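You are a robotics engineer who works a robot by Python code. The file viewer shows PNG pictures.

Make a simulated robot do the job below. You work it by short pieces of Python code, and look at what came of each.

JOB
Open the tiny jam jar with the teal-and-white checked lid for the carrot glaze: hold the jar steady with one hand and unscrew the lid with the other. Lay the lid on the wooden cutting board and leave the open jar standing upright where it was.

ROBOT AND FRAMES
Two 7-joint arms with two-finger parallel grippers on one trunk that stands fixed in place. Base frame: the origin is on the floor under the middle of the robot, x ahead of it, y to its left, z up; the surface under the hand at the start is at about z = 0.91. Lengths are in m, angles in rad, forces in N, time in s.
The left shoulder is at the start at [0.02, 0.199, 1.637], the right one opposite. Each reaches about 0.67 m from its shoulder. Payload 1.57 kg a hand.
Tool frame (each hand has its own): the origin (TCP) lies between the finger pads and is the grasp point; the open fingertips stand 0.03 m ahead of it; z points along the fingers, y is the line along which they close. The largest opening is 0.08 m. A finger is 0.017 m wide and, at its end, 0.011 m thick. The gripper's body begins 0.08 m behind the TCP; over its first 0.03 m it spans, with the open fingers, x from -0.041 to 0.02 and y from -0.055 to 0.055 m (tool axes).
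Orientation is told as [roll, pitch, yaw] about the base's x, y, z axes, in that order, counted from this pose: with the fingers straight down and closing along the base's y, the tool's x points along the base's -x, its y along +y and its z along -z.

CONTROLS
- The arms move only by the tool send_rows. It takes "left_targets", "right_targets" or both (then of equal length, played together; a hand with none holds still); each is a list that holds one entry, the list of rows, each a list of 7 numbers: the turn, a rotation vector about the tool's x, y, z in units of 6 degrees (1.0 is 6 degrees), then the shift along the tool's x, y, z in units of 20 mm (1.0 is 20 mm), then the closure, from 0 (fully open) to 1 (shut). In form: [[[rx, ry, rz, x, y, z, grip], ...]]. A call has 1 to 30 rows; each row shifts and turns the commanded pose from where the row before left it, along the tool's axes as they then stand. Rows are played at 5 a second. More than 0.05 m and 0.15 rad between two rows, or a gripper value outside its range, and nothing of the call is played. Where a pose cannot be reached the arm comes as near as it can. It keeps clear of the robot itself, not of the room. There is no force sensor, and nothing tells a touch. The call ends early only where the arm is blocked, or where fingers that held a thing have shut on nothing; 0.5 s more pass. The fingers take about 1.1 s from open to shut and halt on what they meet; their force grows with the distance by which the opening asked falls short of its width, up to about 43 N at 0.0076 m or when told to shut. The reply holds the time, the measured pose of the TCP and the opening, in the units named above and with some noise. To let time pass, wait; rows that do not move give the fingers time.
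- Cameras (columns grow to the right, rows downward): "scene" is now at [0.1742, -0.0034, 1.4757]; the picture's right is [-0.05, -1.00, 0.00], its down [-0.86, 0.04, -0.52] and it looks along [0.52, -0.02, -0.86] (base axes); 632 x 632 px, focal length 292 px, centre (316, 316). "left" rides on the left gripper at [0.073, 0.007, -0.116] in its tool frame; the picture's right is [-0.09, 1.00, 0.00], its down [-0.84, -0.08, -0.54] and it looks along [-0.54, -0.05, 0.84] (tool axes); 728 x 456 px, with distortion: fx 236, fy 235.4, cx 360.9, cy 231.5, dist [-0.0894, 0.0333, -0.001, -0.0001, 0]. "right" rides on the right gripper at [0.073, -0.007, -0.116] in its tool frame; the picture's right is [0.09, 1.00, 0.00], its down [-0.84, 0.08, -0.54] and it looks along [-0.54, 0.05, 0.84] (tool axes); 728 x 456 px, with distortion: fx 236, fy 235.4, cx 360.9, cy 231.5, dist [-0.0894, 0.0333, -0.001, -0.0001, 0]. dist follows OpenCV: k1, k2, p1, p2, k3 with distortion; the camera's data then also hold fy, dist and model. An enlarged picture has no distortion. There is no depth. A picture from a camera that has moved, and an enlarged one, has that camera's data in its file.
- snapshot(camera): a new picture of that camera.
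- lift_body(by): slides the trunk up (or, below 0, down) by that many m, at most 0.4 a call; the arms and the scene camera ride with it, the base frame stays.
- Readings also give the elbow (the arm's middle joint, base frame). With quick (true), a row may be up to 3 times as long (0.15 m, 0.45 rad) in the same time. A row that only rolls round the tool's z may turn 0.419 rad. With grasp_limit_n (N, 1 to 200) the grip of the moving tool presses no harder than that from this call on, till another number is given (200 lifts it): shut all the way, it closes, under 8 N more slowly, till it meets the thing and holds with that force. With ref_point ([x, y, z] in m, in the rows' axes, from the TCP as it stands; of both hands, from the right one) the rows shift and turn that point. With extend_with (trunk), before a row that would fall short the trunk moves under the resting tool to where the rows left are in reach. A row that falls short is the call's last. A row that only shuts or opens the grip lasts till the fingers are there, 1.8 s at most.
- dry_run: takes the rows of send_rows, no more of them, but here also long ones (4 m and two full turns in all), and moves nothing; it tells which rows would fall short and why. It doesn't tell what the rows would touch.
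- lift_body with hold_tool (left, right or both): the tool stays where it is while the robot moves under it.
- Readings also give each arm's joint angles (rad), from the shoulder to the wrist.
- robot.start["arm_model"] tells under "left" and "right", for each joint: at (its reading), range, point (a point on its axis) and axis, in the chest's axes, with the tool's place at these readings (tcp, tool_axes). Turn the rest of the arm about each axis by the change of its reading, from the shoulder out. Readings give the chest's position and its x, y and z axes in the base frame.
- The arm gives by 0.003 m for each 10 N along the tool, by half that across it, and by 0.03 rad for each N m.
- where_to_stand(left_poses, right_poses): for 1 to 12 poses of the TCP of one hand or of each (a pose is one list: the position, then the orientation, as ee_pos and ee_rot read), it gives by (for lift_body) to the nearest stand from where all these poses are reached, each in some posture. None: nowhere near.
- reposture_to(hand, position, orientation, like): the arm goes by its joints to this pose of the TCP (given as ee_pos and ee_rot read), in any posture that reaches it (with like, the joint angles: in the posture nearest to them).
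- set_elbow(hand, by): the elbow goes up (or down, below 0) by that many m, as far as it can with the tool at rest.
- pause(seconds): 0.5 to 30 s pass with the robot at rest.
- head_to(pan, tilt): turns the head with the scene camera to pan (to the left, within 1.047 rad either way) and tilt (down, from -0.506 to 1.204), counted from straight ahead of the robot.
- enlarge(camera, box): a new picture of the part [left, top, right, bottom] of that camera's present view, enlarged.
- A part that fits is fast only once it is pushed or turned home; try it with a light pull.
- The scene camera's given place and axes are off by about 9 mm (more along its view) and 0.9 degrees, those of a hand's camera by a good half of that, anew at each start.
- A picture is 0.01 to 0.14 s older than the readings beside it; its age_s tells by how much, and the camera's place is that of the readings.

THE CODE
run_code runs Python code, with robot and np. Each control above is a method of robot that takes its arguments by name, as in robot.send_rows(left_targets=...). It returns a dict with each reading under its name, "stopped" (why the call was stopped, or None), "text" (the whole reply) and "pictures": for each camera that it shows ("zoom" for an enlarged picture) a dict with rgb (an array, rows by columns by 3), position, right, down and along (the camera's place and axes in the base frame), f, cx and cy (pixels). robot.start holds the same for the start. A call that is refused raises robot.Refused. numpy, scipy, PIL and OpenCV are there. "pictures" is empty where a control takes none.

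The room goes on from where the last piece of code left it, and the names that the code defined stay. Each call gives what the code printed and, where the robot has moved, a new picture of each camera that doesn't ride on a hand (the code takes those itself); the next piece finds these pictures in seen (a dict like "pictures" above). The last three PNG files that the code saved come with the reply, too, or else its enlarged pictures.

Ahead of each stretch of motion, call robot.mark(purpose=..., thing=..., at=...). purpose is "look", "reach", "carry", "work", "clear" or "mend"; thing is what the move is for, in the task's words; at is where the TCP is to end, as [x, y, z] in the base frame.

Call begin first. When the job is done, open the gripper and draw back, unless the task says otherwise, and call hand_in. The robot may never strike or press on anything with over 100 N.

Request:
begin()

```text
The code runs in /workdir/runs/start0.
time_s: 0.0
left_ee_pos: [0.2871, 0.0726, 1.2713]
left_ee_rot: [0.0, 0.0, -0.001]
left_gripper_width: 0.08
left_joint angles: [0.22, -0.117, -0.424, 1.759, -0.016, -2.009, 0.431]
left_elbow: [0.0955, 0.1605, 1.4098]
right_ee_pos: [0.2643, -0.2268, 1.2266]
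right_ee_rot: [-0.001, 0.001, 0.0]
right_gripper_width: 0.0799
right_joint angles: [0.209, 0.74, -0.635, 1.859, 0.712, -1.562, 0.658]
right_elbow: [0.0799, -0.3526, 1.4592]
trunk travel left (down, up): [-1.012, 0.228]
chest position: [-0.0008, -0.0005, 1.6378]
chest axes: [[1.0, 0.0002, 0.0], [-0.0002, 1.0, 0.0], [0.0, 0.0, 1.0]]
head pan, tilt: [-0.045, 1.03]
at 0 s; pictures: scene
```

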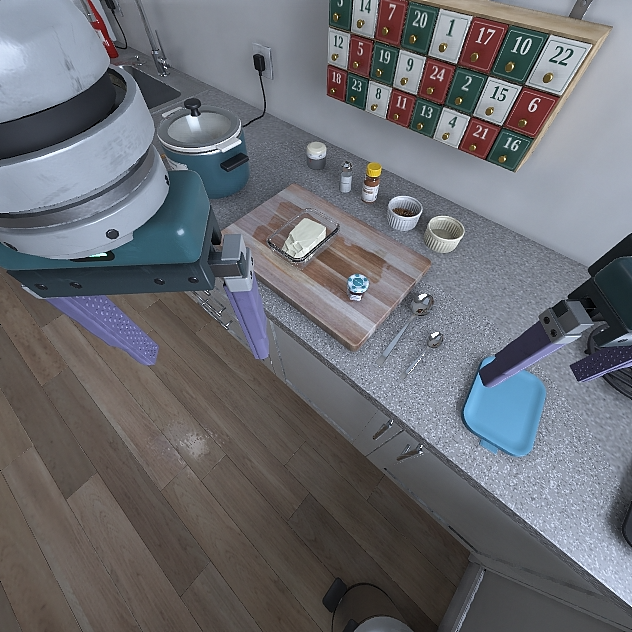

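```python
import json
from PIL import Image
print({k:(v if k!='pictures' else list(v)) for k,v in robot.start.items()})
p=robot.start['pictures']['scene']
print({k:v for k,v in p.items() if k!='rgb'})
z1=robot.enlarge(camera='scene',box=[308,237,408,337])
print({k:v for k,v in z1['pictures']['zoom'].items() if k!='rgb'}, z1['pictures']['zoom']['rgb'].shape)
L0=robot.snapshot(camera='left');R0=robot.snapshot(camera='right')
Image.fromarray(z1['pictures']['zoom']['rgb']).save('z.png')
Image.fromarray(L0['pictures']['left']['rgb']).save('l.png')
Image.fromarray(R0['pictures']['right']['rgb']).save('r.png')
print({k:v for k,v in L0['pictures']['left'].items() if k!='rgb'})
```

```text
{'stopped': None, 'text': 'time_s: 0.0\nleft_ee_pos: [0.2871, 0.0726, 1.2713]\nleft_ee_rot: [0.0, 0.0, -0.001]\nleft_gripper_width: 0.08\nleft_joint angles: [0.22, -0.117, -0.424, 1.759, -0.016, -2.009, 0.431]\nleft_elbow: [0.0955, 0.1605, 1.4098]\nright_ee_pos: [0.2643, -0.2268, 1.2266]\nright_ee_rot: [-0.001, 0.001, 0.0]\nright_gripper_width: 0.0799\nright_joint angles: [0.209, 0.74, -0.635, 1.859, 0.712, -1.562, 0.658]\nright_elbow: [0.0799, -0.3526, 1.4592]\ntrunk travel left (down, up): [-1.012, 0.228]\nchest position: [-0.0008, -0.0005, 1.6378]\nchest axes: [[1.0, 0.0002, 0.0], [-0.0002, 1.0, 0.0], [0.0, 0.0, 1.0]]\nhead pan, tilt: [-0.045, 1.03]', 'time_s': 0.0, 'left_ee_pos': [0.2871, 0.0726, 1.2713], 'left_ee_rot': [0.0, 0.0, -0.001], 'left_gripper_width': 0.08, 'left_joint angles': [0.22, -0.117, -0.424, 1.759, -0.016, -2.009, 0.431], 'left_elbow': [0.0955, 0.1605, 1.4098], 'right_ee_pos': [0.2643, -0.2268, 1.2266], 'right_ee_rot': [-0.001, 0.001, 0.0], 'right_gripper_width': 0.0799, 'right_joint angles': [0.209, 0.74, -0.635, 1.859, 0.712, -1.562, 0.658], 'right_elbow': [0.0799, -0.3526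, 1.4592], 'trunk travel left (down, up)': [-1.012, 0.228], 'chest position': [-0.0008, -0.0005, 1.6378], 'chest axes': [[1.0, 0.0002, 0.0], [-0.0002, 1.0, 0.0], [0.0, 0.0, 1.0]], 'head pan, tilt': [-0.045, 1.03], 'pictures': ['scene', 'right', 'left'], 'arm_model': {'left': {'at': [0.21991, -0.11781, -0.42324, 1.75982, -0.01658, -2.00835, 0.43127], 'range': [[-1.15192, 2.96706], [-0.40143, 2.56563], [-2.56563, 2.56563], [0.03491, 2.51327], [-2.86234, 2.86234], [-2.00713, 2.00713], [-3.00197, 3.00197]], 'point': [[0.02, 0.1378, 0.0], [0.02, 0.1989, 0.0], [0.0355, 0.1905, -0.0695], [0.0948, 0.1602, -0.2254], [0.1629, 0.1284, -0.2192], [0.2864, 0.0715, -0.1556], [0.2864, 0.0715, -0.2106]], 'axis': [[0.0, -1.0, 0.0], [0.9759, 0.0, 0.2181], [-0.2166, 0.1175, 0.9692], [-0.4242, -0.9054, 0.015], [-0.8229, 0.3786, -0.4237], [-0.4179, -0.9085, 0.0], [0.0, 0.0, 1.0]], 'slides': [False, False, False, False, False, False, False], 'tcp': [0.2864, 0.0715, -0.3656], 'tool_axes': [[-1.0, -0.0001, 0.0], [-0.0001, 1.0, 0.0], [0.0, 0.0, -1.0]]}, 'right': {'at': [0.20892, 0.74054, -0.6346, 1.85947, 0.71279, -1.56137, 0.65747], 'range': [[-1.15192, 2.96706], [-0.40143, 2.56563], [-2.56563, 2.56563], [0.03491, 2.51327], [-2.86234, 2.86234], [-2.00713, 2.00713], [-3.00197, 3.00197]], 'point': [[0.02, -0.1378, 0.0], [0.02, -0.1989, 0.0], [0.031, -0.2474, -0.0518], [0.0794, -0.3488, -0.1786], [0.1457, -0.3193, -0.1991], [0.2645, -0.2275, -0.2005], [0.2645, -0.2275, -0.2555]], 'axis': [[0.0, -1.0, 0.0], [-0.9783, 0.0, -0.2074], [0.1531, -0.6746, -0.7221], [0.4673, -0.5944, 0.6544], [0.7912, 0.6115, -0.0095], [0.6116, -0.7912, 0.0007], [0.0004, -0.0006, -1.0]], 'slides': [False, False, False, False, False, False, False], 'tcp': [0.2645, -0.2276, -0.4105], 'tool_axes': [[-1.0, -0.0005, -0.0004], [-0.0005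, 1.0, -0.0006], [0.0004, -0.0006, -1.0]]}}}
{'position': array([ 0.1742, -0.0034,  1.4757]), 'right': array([-0.0458, -0.9989,  0.    ]), 'down': array([-0.8559,  0.0393, -0.5156]), 'along': array([ 0.515 , -0.0236, -0.8568]), 'f': 292.3, 'cx': 316.0, 'cy': 316.0, 'age_s': 0.042}
{'position': array([ 0.1742, -0.0034,  1.4757]), 'right': array([-0.0458, -0.9989,  0.    ]), 'down': array([-0.8559,  0.0393, -0.5156]), 'along': array([ 0.515 , -0.0236, -0.8568]), 'f': 1847.3, 'cx': 50.6, 'cy': 499.3, 'age_s': 0.042} (632, 632, 3)
{'position': array([0.2135, 0.0789, 1.3881]), 'right': array([0.0913, 0.9958, 0.0012]), 'down': array([ 0.8369, -0.0774,  0.5419]), 'along': array([ 0.5397, -0.0484, -0.8404]), 'f': 236.0, 'cx': 360.9, 'cy': 231.5, 'fy': 235.4, 'dist': array([-0.0894,  0.0333, -0.001 , -0.0001,  0.    ]), 'model': 'radial', 'age_s': 0.027}
at 0 s; pictures: z.png, l.png, r.png
```

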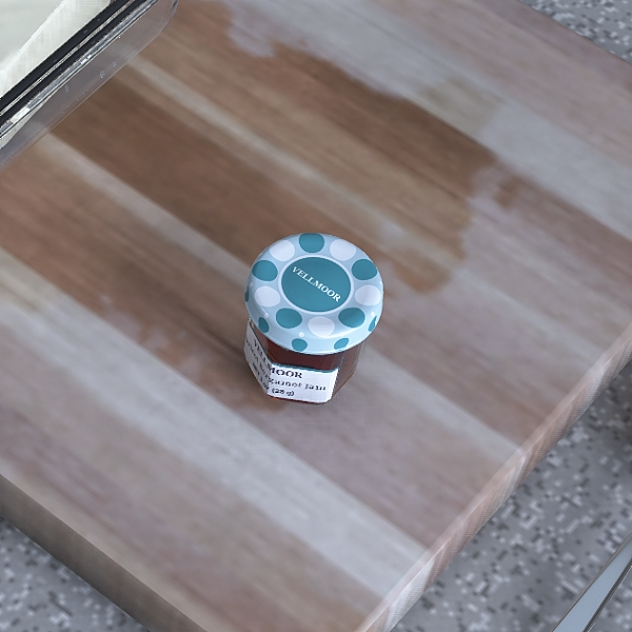

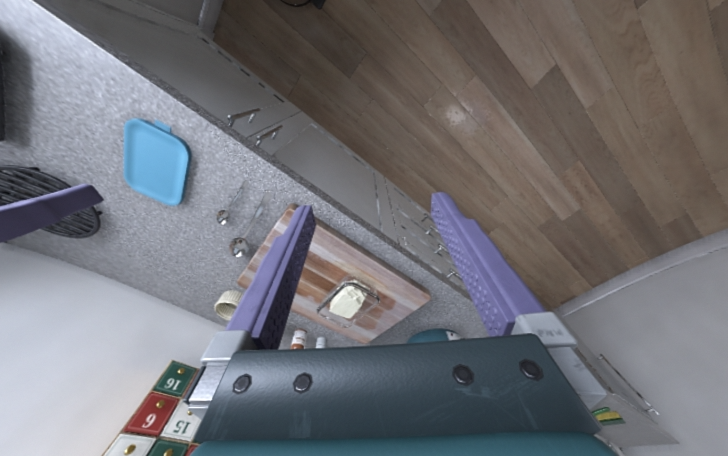

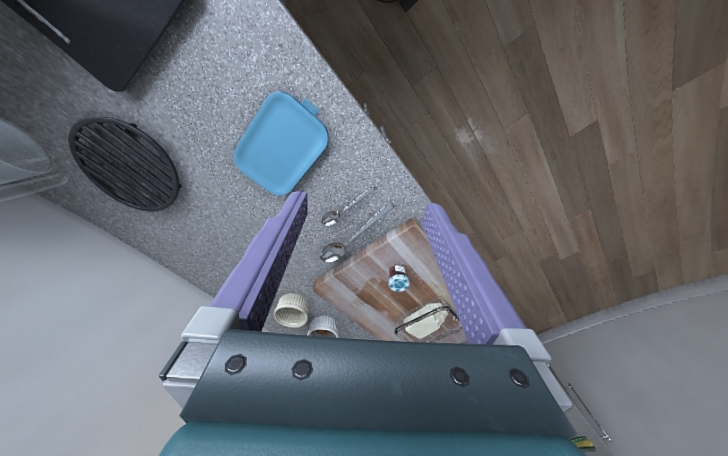

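```python
def enl(cam,box,name):
    r=robot.enlarge(camera=cam,box=box)['pictures']['zoom']
    Image.fromarray(r['rgb']).save(name)
    return r
zs=enl('scene',[328,257,388,317],'a.png')
zr=enl('right',[359,252,439,302],'b.png')
zb=enl('scene',[210,140,450,380],'c.png')
for r in (zs,zr,zb): print({k:v for k,v in r.items() if k!='rgb'}, r['rgb'].shape)
```

```text
{'position': array([ 0.1742, -0.0034,  1.4757]), 'right': array([-0.0458, -0.9989,  0.    ]), 'down': array([-0.8559,  0.0393, -0.5156]), 'along': array([ 0.515 , -0.0236, -0.8568]), 'f': 3078.8, 'cx': -126.4, 'cy': 621.5, 'age_s': 0.042} (632, 632, 3)
{'position': array([ 0.1911, -0.2339,  1.3422]), 'right': array([-9.220e-02,  9.958e-01, -4.000e-04]), 'down': array([0.8364, 0.0776, 0.5426]), 'along': array([ 0.5403,  0.0497, -0.84  ]), 'f': 2082.9, 'cx': 21.6, 'cy': -181.9, 'age_s': 0.043} (453, 728, 3)
{'position': array([ 0.1742, -0.0034,  1.4757]), 'right': array([-0.0458, -0.9989,  0.    ]), 'down': array([-0.8559,  0.0393, -0.5156]), 'along': array([ 0.515 , -0.0236, -0.8568]), 'f': 769.7, 'cx': 279.1, 'cy': 463.5, 'age_s': 0.042} (632, 632, 3)
at 0 s; pictures: a.png, b.png, c.png
```

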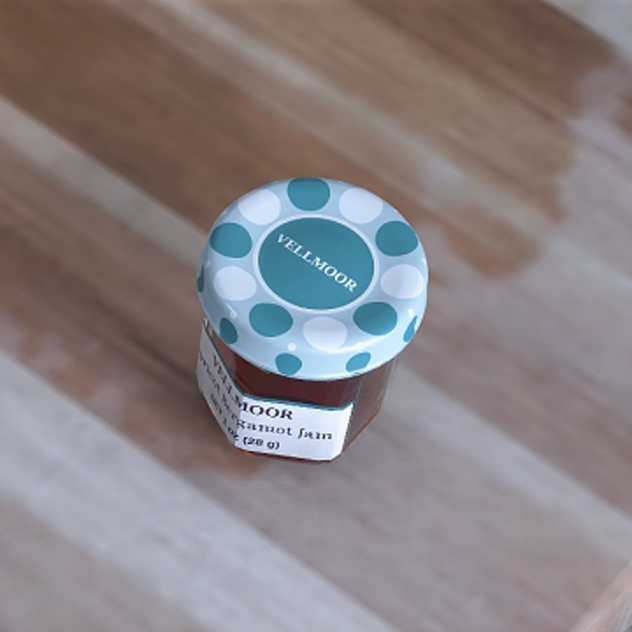

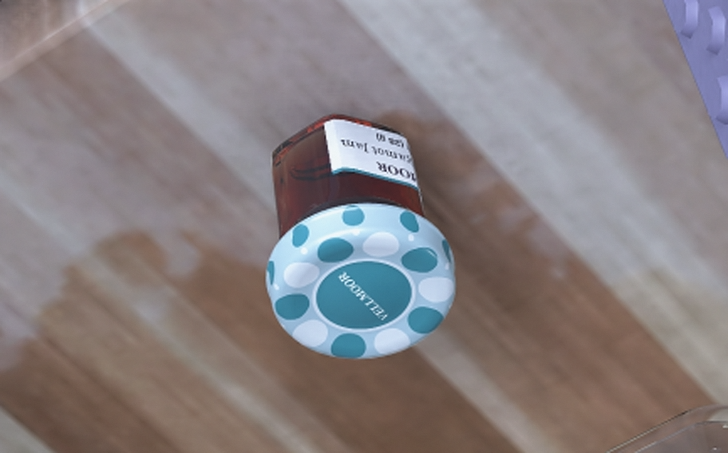

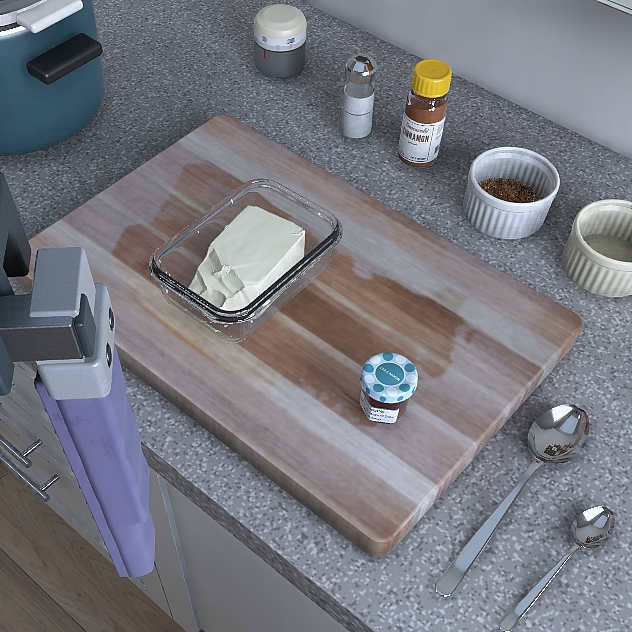

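```python
import cv2
def ray(p,u,v):
    if 'dist' in p:
        K=np.array([[p['f'],0,p['cx']],[0,p['fy'],p['cy']],[0,0,1]])
        x,y=cv2.undistortPoints(np.array([[[u,v]]],float),K,np.array(p['dist']))[0,0]
    else:
        x=(u-p['cx'])/p['f'];y=(v-p['cy'])/p['f']
    d=x*p['right']+y*p['down']+p['along']
    return np.array(p['position']),d/np.linalg.norm(d)
def tri(*rs):
    A=np.zeros((3,3));b=np.zeros(3)
    for o,d in rs:
        M=np.eye(3)-np.outer(d,d);A+=M;b+=M@o
    x=np.linalg.solve(A,b)
    return x,[round(float(np.linalg.norm(np.cross(x-o,d))),4) for o,d in rs]
def onz(p,u,v,z):
    o,d=ray(p,u,v);return o+d*(z-o[2])/d[2]
def proj(p,X):
    X=np.atleast_2d(X)-p['position']
    c=np.stack([X@p['right'],X@p['down'],X@p['along']],1)
    if 'dist' in p:
        K=np.array([[p['f'],0,p['cx']],[0,p['fy'],p['cy']],[0,0,1]])
        return cv2.projectPoints(c,np.zeros(3),np.zeros(3),K,np.array(p['dist']))[0][:,0]
    return np.stack([p['cx']+p['f']*c[:,0]/c[:,2],p['cy']+p['f']*c[:,1]/c[:,2]],1)
np.set_printoptions(precision=4,suppress=True)
print('lid',tri(ray(zs,316,262),ray(zr,364,295)))
print('label tr',tri(ray(zs,352,403),ray(zr,334,173)))
print('label br',tri(ray(zs,340,458),ray(zr,324,122)))
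zrb=enl('right',[300,200,470,345],'b.png')
zlb=enl('left',[220,190,445,350],'a.png')
print(zrb['rgb'].shape,zlb['rgb'].shape)
```

```text
lid (array([ 0.5628, -0.1132,  0.9691]), [0.0014, 0.0014])
label tr (array([ 0.5431, -0.1213,  0.9465]), [0.0017, 0.0017])
label br (array([ 0.5428, -0.1214,  0.9268]), [0.002, 0.002])
(453, 728, 3) (453, 728, 3)
at 0 s; pictures: b.png, a.png
```

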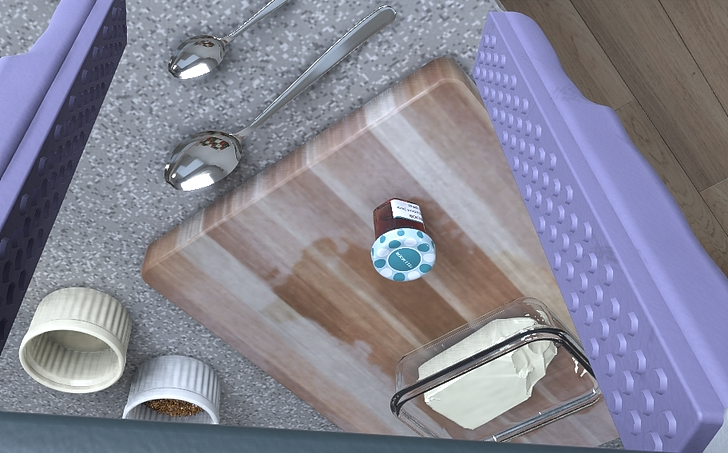

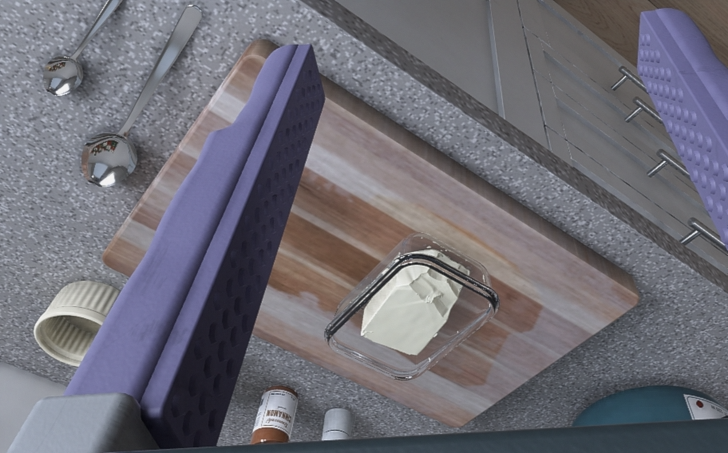

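```python
print('big spoon end',tri(ray(zb,441,594),ray(zrb,393,10),ray(zlb,195,7)), tri(ray(zb,441,594),ray(zrb,393,10)),tri(ray(zrb,393,10),ray(zlb,195,7)))
print('board corner far right',tri(ray(zb,581,321),ray(zrb,143,275),ray(zlb,104,259)), tri(ray(zb,581,321),ray(zrb,143,275)))
print('board corner near right',tri(ray(zb,380,541),ray(zrb,450,77)))
print('board corner far left',tri(ray(zb,220,114),ray(zlb,455,428)))
for z in (0.925,0.935):
    print(z,[onz(zb,*q,z) for q in [(581,321),(380,541),(220,114),(28,240)]])
    print('  butter',[onz(zb,*q,z+0.05) for q in [(150,268),(232,320),(342,232),(262,180)]], onz(zb,236,341,z))
# lid diameter
for p,a,b in ((zs,(197,285),(429,285)),(zr,(265,280),(456,280))):
    print(onz(p,*a,0.962),onz(p,*b,0.962),np.linalg.norm(onz(p,*a,0.962)-onz(p,*b,0.962)))
print('hex', [onz(zs,*q,0.9465) for q in [(352,403),(241,393),(204,322)]],[onz(zr,*q,0.9465) for q in [(334,173),(418,187)]])
print('hex bottom', [onz(zs,*q,0.923) for q in [(340,461),(237,452),(199,383),(380,408)]],[onz(zr,*q,0.923) for q in [(326,116),(406,135),(272,152)]])
```

```text
big spoon end (array([ 0.3974, -0.1423,  0.9019]), [0.0041, 0.0002, 0.0041]) (array([ 0.3956, -0.1421,  0.901 ]), [0.002, 0.002]) (array([ 0.3995, -0.1426,  0.9022]), [0.0021, 0.0021])
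board corner far right (array([ 0.6581, -0.3147,  0.9149]), [0.0008, 0.0005, 0.0013]) (array([ 0.6563, -0.3143,  0.9158]), [0.0, 0.0])
board corner near right (array([ 0.4365, -0.0966,  0.9158]), [0.0016, 0.0016])
board corner far left (array([0.9284, 0.0252, 0.9566]), [0.0014, 0.0014])
0.925 [array([ 0.6483, -0.3091,  0.925 ]), array([ 0.4304, -0.0947,  0.925 ]), array([0.9765, 0.0278, 0.925 ]), array([0.7805, 0.2231, 0.925 ])]
  butter [array([0.6847, 0.089 , 0.975 ]), array([0.6201, 0.0165, 0.975 ]), array([ 0.7227, -0.0869,  0.975 ]), array([ 0.7983, -0.0153,  0.975 ])] [0.6389 0.0151 0.925 ]
0.935 [array([ 0.6397, -0.3036,  0.935 ]), array([ 0.4258, -0.093 ,  0.935 ]), array([0.9619, 0.0272, 0.935 ]), array([0.7695, 0.219 , 0.935 ])]
  butter [array([0.6745, 0.0872, 0.985 ]), array([0.6112, 0.0161, 0.985 ]), array([ 0.7117, -0.0853,  0.985 ]), array([ 0.7858, -0.0151,  0.985 ])] [0.6305 0.0148 0.935 ]
[ 0.5617 -0.0886  0.962 ] [ 0.5594 -0.1369  0.962 ] 0.048357238032381046
[ 0.5688 -0.1371  0.962 ] [ 0.5643 -0.0889  0.962 ] 0.048438257127395766
hex [array([ 0.5411, -0.1206,  0.9465]), array([ 0.5447, -0.0976,  0.9465]), array([ 0.5635, -0.0917,  0.9465])] [array([ 0.5452, -0.1215,  0.9465]), array([ 0.5479, -0.0994,  0.9465])]
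hex bottom [array([ 0.5423, -0.1213,  0.923 ]), array([ 0.5456, -0.0993,  0.923 ]), array([ 0.5642, -0.0929,  0.923 ]), array([ 0.5558, -0.1317,  0.923 ])] [array([ 0.5465, -0.1205,  0.923 ]), array([ 0.5511, -0.0982,  0.923 ]), array([ 0.5603, -0.1327,  0.923 ])]
at 0 s; pictures: none, as the robot has not moved
```

```python
from scipy.spatial.transform import Rotation as Rot
from scipy.optimize import least_squares
AM=robot.start['arm_model']
R0m=np.diag([-1.,1,-1])
def R_of(rpy): return Rot.from_euler('xyz',rpy).as_matrix()@R0m
def rpy_of(R): return Rot.from_matrix(R@R0m.T).as_euler('xyz')
def fk(side,q,chest=np.zeros(3)):
    m=AM[side];R=np.eye(3);t=np.zeros(3);pts=[]
    for i in range(7):
        a=np.array(m['axis'][i]);a/=np.linalg.norm(a);p=np.array(m['point'][i])
        pts.append(R@p+t+chest)
        Ri=Rot.from_rotvec(a*(q[i]-m['at'][i])).as_matrix()
        t=R@(p-Ri@p)+t;R=R@Ri
    return R@np.array(m['tcp'])+t+chest,R@np.array(m['tool_axes']).T,np.array(pts)
for e in (0.035,0.1,0.2,0.3,0.4,0.6,0.8):
    q=list(AM['right']['at']);q[3]=e
    _,_,P=fk('right',q);print(e,np.linalg.norm(P[5]-P[1]))
for x,y in ((0.563,-0.113),(0.49,-0.1),(0.48,-0.1),(0.47,-0.1),(0.46,-0.1),(0.44,-0.08)):
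    print(x,y,robot.where_to_stand(right_poses=[[x,y,0.99,0,0,0]])['text'])
p=robot.start['pictures']['scene']
print('counter edge',[onz(p,*q,0.91) for q in [(268,315),(400,418),(632,598)]])
a=enl('scene',[20,200,300,400],'a.png')
b=enl('scene',[432,230,632,560],'b.png')
c=enl('right',[0,0,330,230],'c.png')
```

```text
0.035 0.460864581228166
0.1 0.462064443452217
0.2 0.4629586652540364
0.3 0.462697527419079
0.4 0.46128168570348077
0.6 0.4550030040050555
0.8 0.444185662017801
0.563 -0.113 by: None
0.49 -0.1 by: None
0.48 -0.1 by: None
0.47 -0.1 by: None
0.46 -0.1 by: None
0.44 -0.08 by: -0.4
counter edge [array([0.5218, 0.0894, 0.91  ]), array([ 0.2851, -0.1654,  0.91  ]), array([ 0.0237, -0.4485,  0.91  ])]
at 0 s; pictures: scene, a.png, b.png, c.png
```

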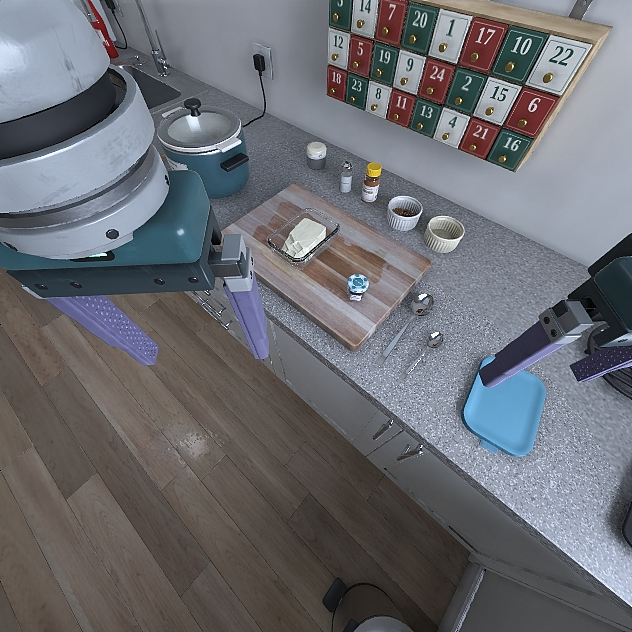

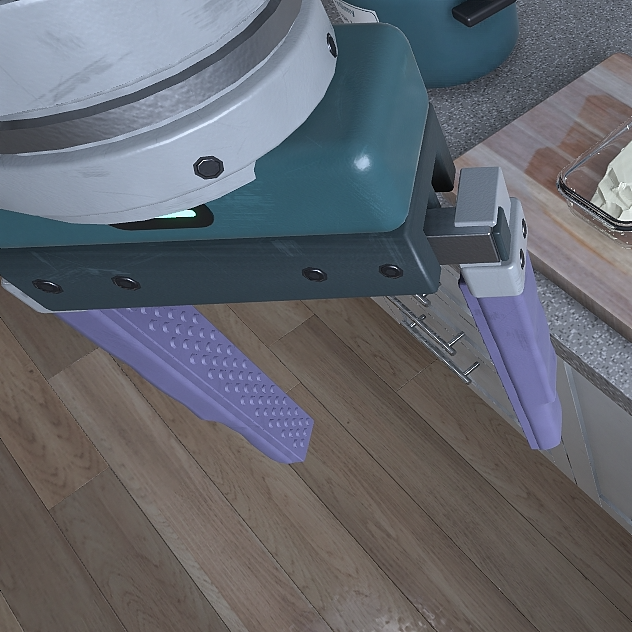

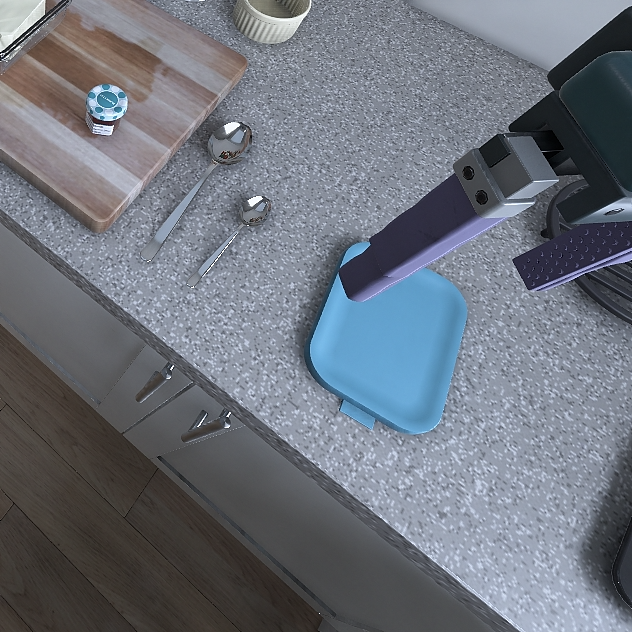

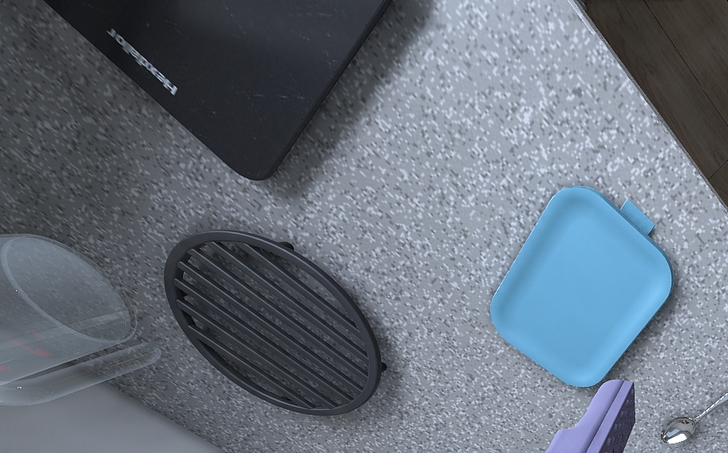

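```python
def Rtool(heading,down,camup):
    h=np.radians(heading);t=np.radians(down)
    z=np.array([np.cos(h)*np.cos(t),np.sin(h)*np.cos(t),-np.sin(t)])
    y=np.array([-np.sin(h),np.cos(h),0.])*(-1 if camup else 1)
    return np.stack([np.cross(y,z),y,z],1)
def pose(p,R): return [float(v) for v in list(p)+list(rpy_of(R))]
for z in (0.99,1.2,1.43):
  for x in (0.45,0.46,0.47,0.48):
    print(z,x,[robot.where_to_stand(right_poses=[pose([x,-0.1,z],Rtool(12,d,False))])['by'] for d in (90,86,82,78)])
J=np.array([0.563,-0.113,0.943])
for d in (15,20,30):
  for cu in (True,False):
    R=Rtool(-39,d,cu);Rr=Rtool(21,d,cu)
    print(d,cu,[robot.where_to_stand(left_poses=[pose(J-0.018*R[:,2]+[0,0,dz],R)])['by'] for dz in (0,0.3)],[robot.where_to_stand(right_poses=[pose(J-0.018*Rr[:,2]+[0,0,dz],Rr)])['by'] for dz in (0,0.3)])
```

```text
0.99 0.45 [None, -0.4, -0.4, -0.4]
0.99 0.46 [None, -0.4, -0.4, -0.4]
0.99 0.47 [None, None, -0.4, -0.4]
0.99 0.48 [None, None, None, -0.4]
1.2 0.45 [None, -0.2, -0.2, -0.2]
1.2 0.46 [None, -0.2, -0.2, -0.2]
1.2 0.47 [None, None, -0.2, -0.2]
1.2 0.48 [None, None, None, -0.2]
1.43 0.45 [None, 0.0, 0.0, 0.0]
1.43 0.46 [None, 0.0, 0.0, 0.0]
1.43 0.47 [None, None, 0.0, 0.0]
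1.43 0.48 [None, None, None, 0.0]
15 True [-0.6, -0.3] [-0.5, -0.2]
15 False [-0.6, -0.3] [-0.5, -0.2]
20 True [-0.6, -0.3] [-0.5, -0.2]
20 False [-0.6, -0.3] [-0.5, -0.2]
30 True [-0.6, -0.3] [-0.5, -0.2]
30 False [-0.6, -0.3] [-0.5, -0.2]
at 0 s; pictures: scene
```

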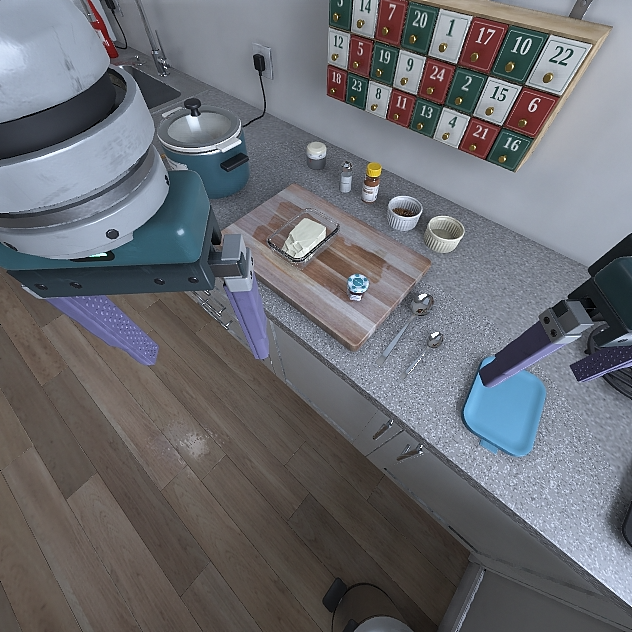

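```python
def rows_from(p0,Ra,poses,grips):
    rows=[];p=np.array(p0,float);R=Ra.copy()
    for (pn,Rn),g in zip(poses,grips):
        rv=Rot.from_matrix(R.T@Rn).as_rotvec();d=R.T@(np.array(pn)-p)
        rows.append([float(v) for v in list(rv/np.radians(6))+list(d/0.02)+[g]])
        p=np.array(pn,float);R=Rn
    return rows
S=robot.start
pr=np.array(S['right_ee_pos']);Rr=R_of(S['right_ee_rot'])
pl=np.array(S['left_ee_pos']);Rl=R_of(S['left_ee_rot'])
for x in (0.44,0.45,0.46,0.47,0.48,0.5):
    r=robot.dry_run(right_targets=[rows_from(pr,Rr,[([x,-0.1,1.43],Rr)],[0])])
    print(x,r['text'])
print(r.keys())
```

```text
0.44 every row is in reach
0.45 every row is in reach
0.46 every row is in reach
0.47 every row is in reach
0.48 right hand would fall short: row 1 (row 1: the arm is stretched; short by 0.011 m and 0.0 rad; no clear posture reaches the last pose from here; it does with the tool turned by [0.192, -0.192, 0.0] rad about the base axes; with extend_with the robot looks for a place from which the rows are in reach)
0.5 right hand would fall short: row 1 (row 1: the arm is stretched; short by 0.037 m and 0.0 rad; no clear posture reaches the last pose from here; it does with the tool turned by [0.367, -0.367, 0.0] rad about the base axes; with extend_with the robot looks for a place from which the rows are in reach)
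dict_keys(['stopped', 'text', 'right hand would fall short', 'pictures'])
at 0 s; pictures: scene
```

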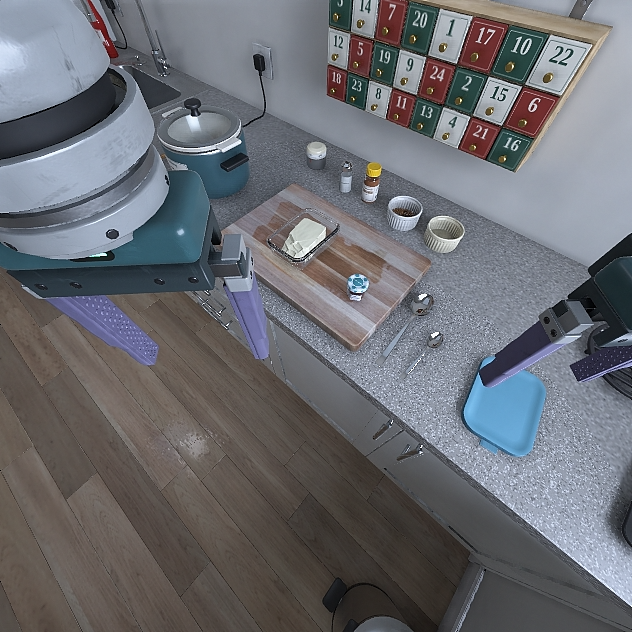

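```python
rng=np.random.default_rng(0)
def ik(side,p,R,chest,q0,w=1e-3):
    lo,hi=np.array(AM[side]['range']).T
    q0=np.clip(q0,lo+1e-3,hi-1e-3)
    def f(q):
        pp,RR,_=fk(side,q,chest)
        return np.r_[(pp-p)*5,Rot.from_matrix(RR@R.T).as_rotvec(),w*(q-q0)]
    s=least_squares(f,q0,bounds=(lo,hi))
    return s.x,np.linalg.norm(s.fun[:6])
ch=np.array([0,0,1.15])
def sols(side,p,R,n=25):
    lo,hi=np.array(AM[side]['range']).T;out=[]
    for i in range(n):
        q,e=ik(side,p,R,ch,rng.uniform(lo,hi))
        if e<2e-3: out.append((q,fk(side,q,ch)[2][3]))
    out.sort(key=lambda a:a[0][2])
    for q,e in out: print(q.round(2),e.round(3))
R=Rtool(-39,18,True)
print('grasp');sols('left',J-0.018*R[:,2],R,40)
print('hold');R=Rtool(-45,18,True);sols('left',np.array([0.42,-0.1,0.96])-0.018*R[:,2],R,30)
print('right');sols('right',np.array([0.42,-0.1,1.01]),R_of([0,0,0]),20)
```

```text
grasp
[ 1.62 -0.19 -2.57  0.92 -0.51 -0.39 -0.21] [0.253 0.139 1.14 ]
[ 1.58 -0.14 -2.44  0.92 -0.49 -0.36 -0.37] [0.255 0.148 1.133]
[ 1.42 -0.02 -2.02  0.92  2.86  0.27  2.1 ] [0.254 0.171 1.104]
[ 1.42 -0.02 -2.02  0.92  2.86  0.27  2.1 ] [0.254 0.171 1.104]
[ 1.42 -0.02 -2.02  0.92  2.86  0.27  2.1 ] [0.254 0.171 1.104]
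[ 1.15  0.02 -1.42  0.92 -2.86  0.27  0.92] [0.24  0.178 1.056]
[ 1.04 -0.01 -1.16  0.92  0.43 -0.32 -2.64] [0.231 0.172 1.037]
[ 0.98 -0.04 -1.04  0.92 -2.66  0.35  0.32] [0.225 0.167 1.029]
[ 0.96 -0.06 -0.97  0.92 -2.65  0.36  0.23] [0.222 0.164 1.025]
[ 0.95 -0.06 -0.97  0.92 -2.65  0.36  0.23] [0.222 0.164 1.025]
[ 0.84 -0.16 -0.66  0.92  0.52 -0.44  3.  ] [0.208 0.145 1.01 ]
[ 0.81 -0.22 -0.52  0.92 -2.64  0.48 -0.28] [0.202 0.135 1.006]
[ 0.8  -0.23 -0.49  0.92 -2.64  0.49 -0.31] [0.201 0.132 1.006]
[ 0.79 -0.24 -0.48  0.92 -2.64  0.49 -0.32] [0.2   0.131 1.006]
[ 0.74 -0.38 -0.16  0.92 -2.71  0.57 -0.62] [0.188 0.105 1.005]
[ 0.74 -0.4  -0.13  0.92 -2.72  0.57 -0.65] [0.187 0.102 1.006]
[ 0.74 -0.4  -0.13  0.92 -2.72  0.57 -0.65] [0.187 0.102 1.006]
[ 0.74 -0.4  -0.13  0.92  0.42 -0.57  2.49] [0.187 0.102 1.006]
[ 0.74 -0.4  -0.13  0.92  0.42 -0.57  2.49] [0.187 0.102 1.006]
[ 0.74 -0.4  -0.13  0.92  0.42 -0.57  2.49] [0.187 0.102 1.006]
hold
[ 1.96 -0.07 -2.57  1.9  -0.3  -0.95 -0.47] [0.248 0.168 1.22 ]
[ 1.96 -0.07 -2.57  1.9  -0.3  -0.95 -0.47] [0.248 0.168 1.22 ]
[ 1.83  0.09 -2.4   1.9   2.86  0.89  2.41] [0.257 0.204 1.194]
[ 1.83  0.09 -2.4   1.9   2.86  0.89  2.41] [0.257 0.204 1.194]
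[ 1.83  0.09 -2.4   1.9   2.86  0.89  2.41] [0.257 0.204 1.194]
[ 1.77  0.16 -2.32  1.9  -0.26 -0.87 -0.85] [0.258 0.217 1.181]
[ 1.77  0.16 -2.32  1.9  -0.26 -0.86 -0.86] [0.258 0.218 1.179]
[ 1.42  0.37 -1.91  1.9  -0.15 -0.78 -1.43] [0.248 0.261 1.107]
[ 0.34  0.01 -0.66  1.9  -2.86  0.89 -0.02] [0.119 0.186 0.931]
[ 0.34  0.01 -0.65  1.9  -2.86  0.89 -0.02] [0.119 0.186 0.931]
[ 0.34  0.01 -0.65  1.9  -2.86  0.89 -0.02] [0.119 0.186 0.931]
[ 0.34  0.01 -0.65  1.9  -2.86  0.89 -0.02] [0.119 0.186 0.931]
[ 0.34  0.01 -0.65  1.9  -2.86  0.89 -0.02] [0.119 0.186 0.931]
[ 0.31 -0.02 -0.62  1.9  -2.86  0.91 -0.08] [0.113 0.178 0.929]
[ 0.28 -0.06 -0.58  1.9   0.29 -0.92  3.  ] [0.108 0.17  0.928]
[ 0.28 -0.06 -0.58  1.9   0.29 -0.92  3.  ] [0.108 0.17  0.928]
[ 0.14 -0.35 -0.36  1.9  -2.85  1.02 -0.54] [0.074 0.109 0.934]
[ 0.12 -0.4  -0.32  1.9   0.29 -1.04  2.54] [0.07  0.098 0.937]
[ 0.12 -0.4  -0.32  1.9   0.29 -1.04  2.53] [0.07  0.098 0.937]
[ 0.12 -0.4  -0.32  1.9   0.29 -1.04  2.53] [0.07  0.098 0.937]
[ 0.12 -0.4  -0.32  1.9   0.29 -1.04  2.53] [0.07  0.098 0.937]
[ 0.12 -0.4  -0.32  1.9   0.29 -1.04  2.53] [0.07  0.098 0.937]
right
[ 2.2   0.05 -2.57  1.12 -0.52  1.23 -2.62] [ 0.227 -0.196  1.273]
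[ 2.12  0.14 -2.35  1.12 -0.75  1.31 -2.51] [ 0.234 -0.215  1.259]
[ 2.    0.23 -2.07  1.12 -1.02  1.43 -2.4 ] [ 0.242 -0.232  1.237]
[ 1.45  0.21 -0.98  1.12  1.19 -2.01  0.79] [ 0.258 -0.227  1.135]
[ 1.45  0.21 -0.98  1.12  1.19 -2.01  0.79] [ 0.258 -0.227  1.135]
at 0 s; pictures: none, as the robot has not moved
```

```python
def Rz(a): return Rot.from_rotvec([0,0,a]).as_matrix()
def prof(n,ramp=3):
    w=np.array([min(1,(i+1)/(ramp+1),(n-i)/(ramp+1)) for i in range(n)],float)
    return np.cumsum(w)/w.sum()
def state(r):
    global pl,Rl,pr,Rr,last
    last=r
    pl=np.array(r['left_ee_pos']);Rl=R_of(r['left_ee_rot']);pr=np.array(r['right_ee_pos']);Rr=R_of(r['right_ee_rot'])
state(robot.start)
def chk(rows):
    a=np.array(rows);return len(rows),round(np.linalg.norm(a[:,:3],axis=1).max()*np.radians(6),3),round(np.linalg.norm(a[:,3:6],axis=1).max()*0.02,4)
s=prof(30,2)
PL1=np.array([0.435,-0.01,1.215]);PR1=np.array([0.37,-0.24,1.235])
Lp=[(pl+(PL1-pl)*t,Rtool(-39,90-(90-22)*t,False)@Rz(np.radians(-39+219*t))) for t in s]
Rp=[(pr+(PR1-pr)*t,R_of([0,0,-0.5*t])) for t in s]
Lrows=rows_from(pl,Rl,Lp,[0]*30);Rrows=rows_from(pr,Rr,Rp,[0]*30)
print(chk(Lrows),chk(Rrows))
print(robot.dry_run(left_targets=[Lrows],right_targets=[Rrows])['text'])
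q=np.array(last['left_joint angles']);c0=np.array(last['chest position'])
for i,(p,R) in enumerate(Lp):
    q,e=ik('left',p,R,c0,q)
    if i%4==1: print(i,q.round(2),round(e,4),fk('left',q,c0)[2][[3,5]].round(3).tolist())
```

```text
(30, np.float64(0.143), np.float64(0.0064)) (30, np.float64(0.018), np.float64(0.0038))
every row is in reach
1 [ 0.23 -0.08 -0.44  1.76  0.04 -1.96  0.33] 0.0 [[0.095, 0.168, 1.411], [0.285, 0.075, 1.479]]
5 [ 0.24  0.07 -0.54  1.78  0.21 -1.73 -0.09] 0.0 [[0.098, 0.201, 1.41], [0.279, 0.086, 1.467]]
9 [ 0.27  0.21 -0.67  1.76  0.33 -1.45 -0.51] 0.0 [[0.102, 0.233, 1.415], [0.274, 0.095, 1.448]]
13 [ 0.33  0.33 -0.82  1.7   0.38 -1.13 -0.94] 0.0 [[0.111, 0.258, 1.423], [0.27, 0.103, 1.424]]
17 [ 0.41  0.41 -1.    1.59  0.36 -0.8  -1.33] 0.0 [[0.123, 0.272, 1.434], [0.269, 0.11, 1.395]]
21 [ 0.49  0.41 -1.17  1.42  0.18 -0.47 -1.62] 0.0 [[0.136, 0.271, 1.44], [0.271, 0.113, 1.361]]
25 [ 0.46  0.3  -1.13  1.15 -0.23 -0.16 -1.85] 0.0 [[0.133, 0.245, 1.431], [0.277, 0.114, 1.324]]
29 [ 0.36  0.07 -0.75  0.83 -0.57  0.17 -2.3 ] 0.0 [[0.122, 0.198, 1.42], [0.284, 0.113, 1.294]]
at 0 s; pictures: scene
```

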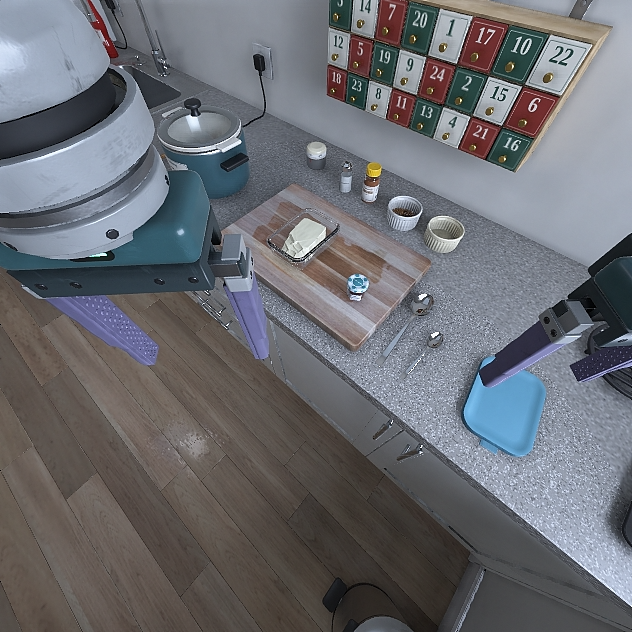

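```python
PL1=np.array([0.43,-0.005,1.22]);PR1=np.array([0.375,-0.24,1.23])
Lp=[(pl+(PL1-pl)*t,Rtool(-39,90-(90-36)*t,False)@Rz(np.radians(-39+219*t))) for t in s]
Rp=[(pr+(PR1-pr)*t,R_of([0,0,-0.5*t])) for t in s]
Lrows=rows_from(pl,Rl,Lp,[0]*30);Rrows=rows_from(pr,Rr,Rp,[0]*30)
print(chk(Lrows),chk(Rrows))
d=robot.dry_run(left_targets=[Lrows],right_targets=[Rrows])['text'];print(d)
if d.startswith('every'):
    robot.mark(purpose='reach',thing='jam jar',at=[float(v) for v in PL1])
    r=robot.send_rows(left_targets=[Lrows],right_targets=[Rrows]);state(r);print(r['text'],r['stopped'],list(r['pictures']))
    obs1=dict(state=r,scene=robot.snapshot(camera='scene')['pictures']['scene'],left=robot.snapshot(camera='left')['pictures']['left'],right=robot.snapshot(camera='right')['pictures']['right'])
    Image.fromarray(obs1['left']['rgb']).save('l.png');Image.fromarray(obs1['right']['rgb']).save('r.png')
```

```text
(30, np.float64(0.141), np.float64(0.0061)) (30, np.float64(0.018), np.float64(0.004))
every row is in reach
time_s: 6.5
left_ee_pos: [0.4288, -0.006, 1.2207]
left_ee_rot: [0.0, 0.944, 2.465]
left_gripper_width: 0.08
left_joint angles: [0.67, 0.304, -1.41, 1.15, -0.038, -0.302, -2.159]
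left_elbow: [0.1717, 0.2493, 1.4597]
right_ee_pos: [0.3751, -0.2405, 1.2302]
right_ee_rot: [-0.003, -0.001, -0.501]
right_gripper_width: 0.0799
right_joint angles: [0.583, 0.452, -0.572, 1.208, 0.646, -1.553, 0.806]
right_elbow: [0.1589, -0.2921, 1.4641]
left joints allow a turn about the tool's z of: [2.443, -3.316]
right joints allow a turn about the tool's z of: [2.967, -4.014]
trunk travel left (down, up): [-1.012, 0.228]
chest position: [-0.0008, -0.0005, 1.6378]
chest axes: [[1.0, 0.0, 0.0], [0.0, 1.0, 0.0], [0.0, 0.0, 1.0]]
head pan, tilt: [-0.045, 1.03] None []
at 7 s; pictures: scene, l.png, r.png
```

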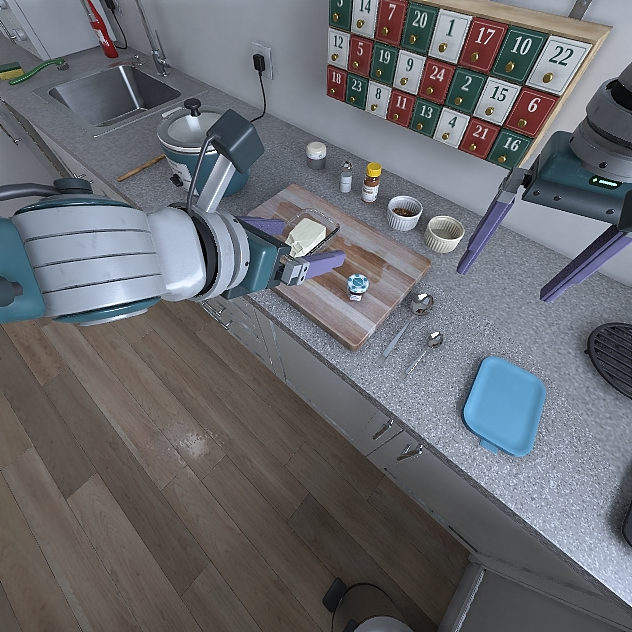

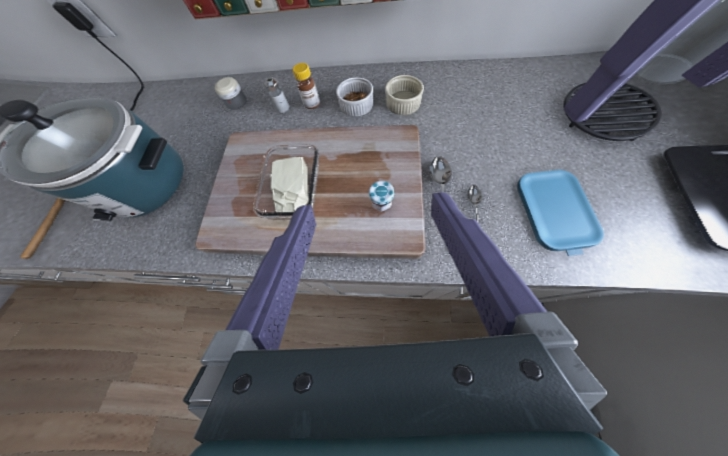

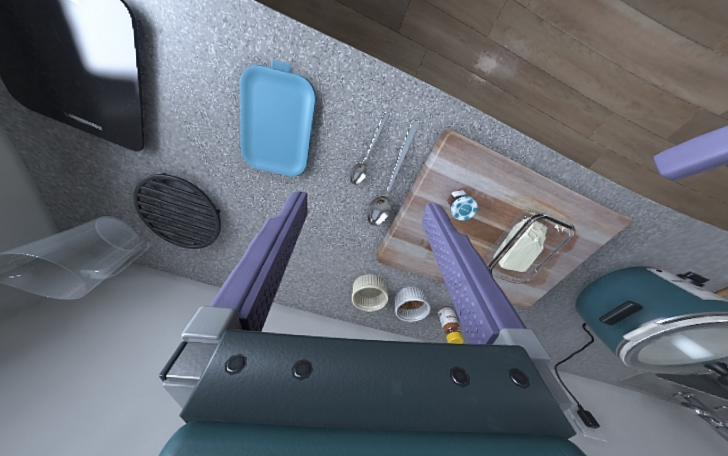

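```python
def grab(cam,box): return robot.enlarge(camera=cam,box=box)['pictures']['zoom']
def around(cam,p,X,w):
    u,v=proj(p,X)[0];H,W=p['rgb'].shape[:2];h=w*H/W
    l=int(np.clip(u-w/2,0,W-w));t=int(np.clip(v-h/2,0,H-h))
    return grab(cam,[l,t,int(l+w),int(t+h)])
obs1['lj']=around('left',obs1['left'],[0.563,-0.113,0.95],110)
obs1['rj']=around('right',obs1['right'],[0.563,-0.113,0.95],110)
obs1['lb']=grab('left',[190,80,520,287])
obs1['rb']=grab('right',[320,100,650,307])
obs1['sl']=grab('scene',[170,100,370,300])
obs1['sr']=grab('scene',[440,140,632,332])
for k,n in (('lj','a'),('rj','b'),('sl','c')): Image.fromarray(obs1[k]['rgb']).save(n+'.png')
```

```text
at 7 s; pictures: a.png, b.png, c.png
```

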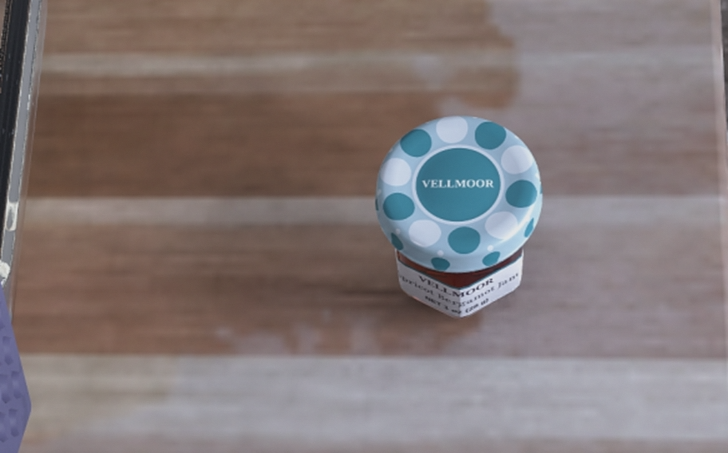

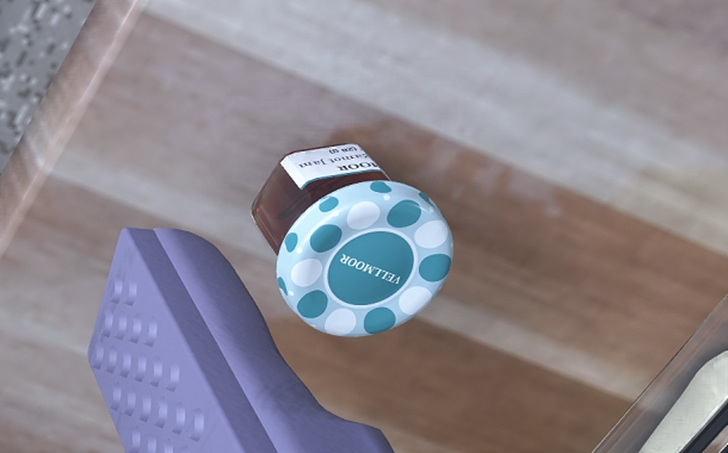

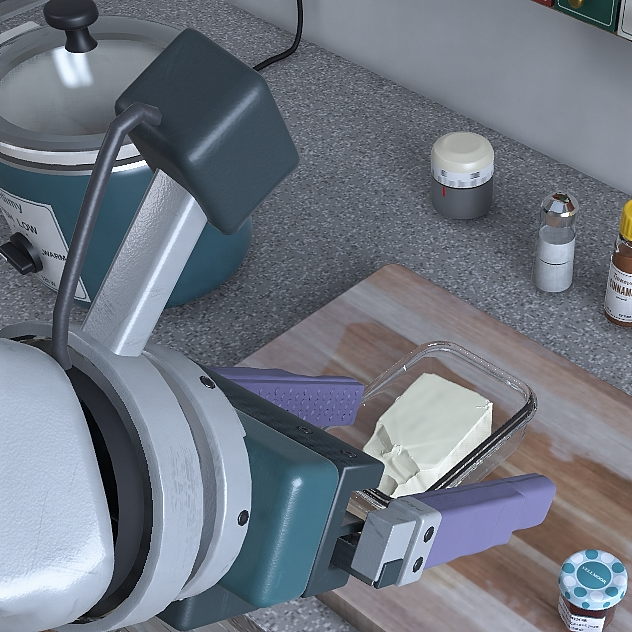

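```python
print('lid',tri(ray(zs,316,262),ray(zr,364,295),ray(obs1['lj'],458,184),ray(obs1['rj'],371,268)))
robot.mark(purpose='reach',thing='jam jar',at=[0.429,-0.006,1.026])
r=robot.lift_body(by=-0.195);state(r);print(r['text'],r['stopped'])
if not r['stopped']:
    r=robot.lift_body(by=-0.265,hold_tool='both');state(r);print(r['text'],r['stopped'])
```

```text
lid (array([ 0.542 , -0.1193,  0.9938]), [0.0119, 0.0022, 0.0082, 0.0048])
time_s: 9.5
left_ee_pos: [0.4302, -0.0055, 1.0261]
left_ee_rot: [-0.001, 0.944, 2.464]
left_gripper_width: 0.08
left_joint angles: [0.665, 0.304, -1.4, 1.148, -0.026, -0.298, -2.182]
left_elbow: [0.1699, 0.2462, 1.2584]
right_ee_pos: [0.3749, -0.2392, 1.036]
right_ee_rot: [-0.003, -0.001, -0.501]
right_gripper_width: 0.0799
right_joint angles: [0.585, 0.456, -0.578, 1.211, 0.651, -1.553, 0.812]
right_elbow: [0.1591, -0.2906, 1.2728]
trunk travel left (down, up): [-0.817, 0.423]
chest position: [0.0002, -0.0004, 1.4425]
chest axes: [[1.0, 0.0, 0.0], [0.0, 1.0, 0.0], [0.0, 0.0, 1.0]]
head pan, tilt: [-0.045, 1.03] None
time_s: 14.2
left_ee_pos: [0.4302, -0.0055, 1.0257]
left_ee_rot: [-0.001, 0.944, 2.464]
left_gripper_width: 0.08
left_joint angles: [1.288, 0.586, -1.365, 1.99, 0.717, -1.0, -2.299]
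left_elbow: [0.2297, 0.3109, 1.123]
right_ee_pos: [0.3753, -0.2397, 1.0359]
right_ee_rot: [-0.003, -0.001, -0.501]
right_gripper_width: 0.0799
right_joint angles: [1.367, 0.775, -0.981, 1.56, 1.401, -2.012, 1.204]
right_elbow: [0.2067, -0.3506, 1.1542]
trunk travel left (down, up): [-0.552, 0.688]
chest position: [-0.0004, 0.0012, 1.1788]
chest axes: [[1.0, 0.0, 0.0], [0.0, 1.0, 0.0], [0.0, 0.0, 1.0]]
head pan, tilt: [-0.045, 1.03] None
at 14 s; pictures: scene
```

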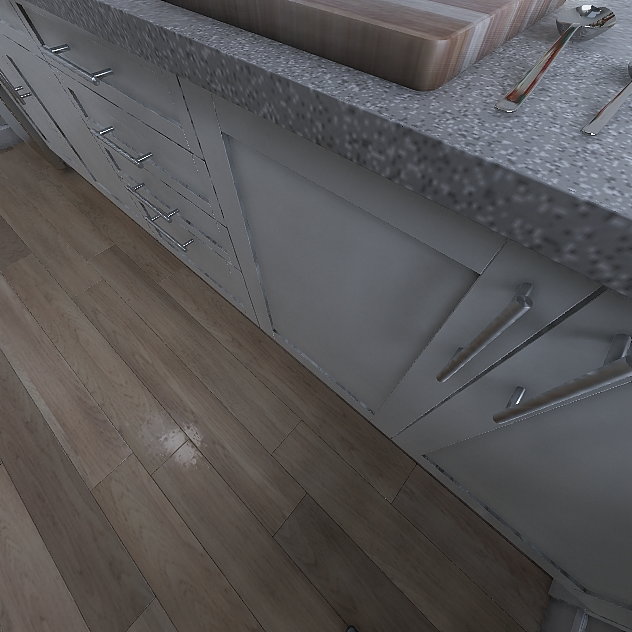

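```python
sc_low=seen['scene']
robot.mark(purpose='look',thing='jam jar',at=[float(v) for v in pl])
r=robot.head_to(pan=-0.3,tilt=0.2);state(r);print(r['text'],r['stopped'])
def allpics():
    o=dict(state=last)
    for c in ('scene','left','right'): o[c]=robot.snapshot(camera=c)['pictures'][c]
    return o
obs2=allpics()
print({k:v for k,v in obs2['scene'].items() if k!='rgb'})
obs2['sj']=around('scene',obs2['scene'],[0.55,-0.115,0.965],90)
Image.fromarray(obs2['left']['rgb']).save('l.png');Image.fromarray(obs2['right']['rgb']).save('r.png');Image.fromarray(obs2['sj']['rgb']).save('a.png')
```

```text
time_s: 15.7
left_ee_pos: [0.4302, -0.0056, 1.026]
left_ee_rot: [-0.001, 0.944, 2.464]
left_gripper_width: 0.08
left_joint angles: [1.288, 0.586, -1.363, 1.99, 0.717, -1.0, -2.299]
left_elbow: [0.2297, 0.3109, 1.123]
right_ee_pos: [0.3753, -0.2397, 1.0356]
right_ee_rot: [-0.003, -0.001, -0.501]
right_gripper_width: 0.0799
right_joint angles: [1.365, 0.775, -0.981, 1.562, 1.401, -2.012, 1.204]
right_elbow: [0.2067, -0.3506, 1.1542]
trunk travel left (down, up): [-0.552, 0.688]
chest position: [-0.0004, 0.0012, 1.1788]
chest axes: [[1.0, 0.0, 0.0], [0.0, 1.0, 0.0], [0.0, 0.0, 1.0]]
head pan, tilt: [-0.298, 0.202] None
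{'position': array([ 0.2008, -0.0312,  1.0961]), 'right': array([-0.2949, -0.9555,  0.    ]), 'down': array([-0.1914,  0.0591, -0.9797]), 'along': array([ 0.9362, -0.2889, -0.2003]), 'f': 292.3, 'cx': 316.0, 'cy': 316.0, 'age_s': 0.015}
at 16 s; pictures: scene, l.png, r.png, a.png
```

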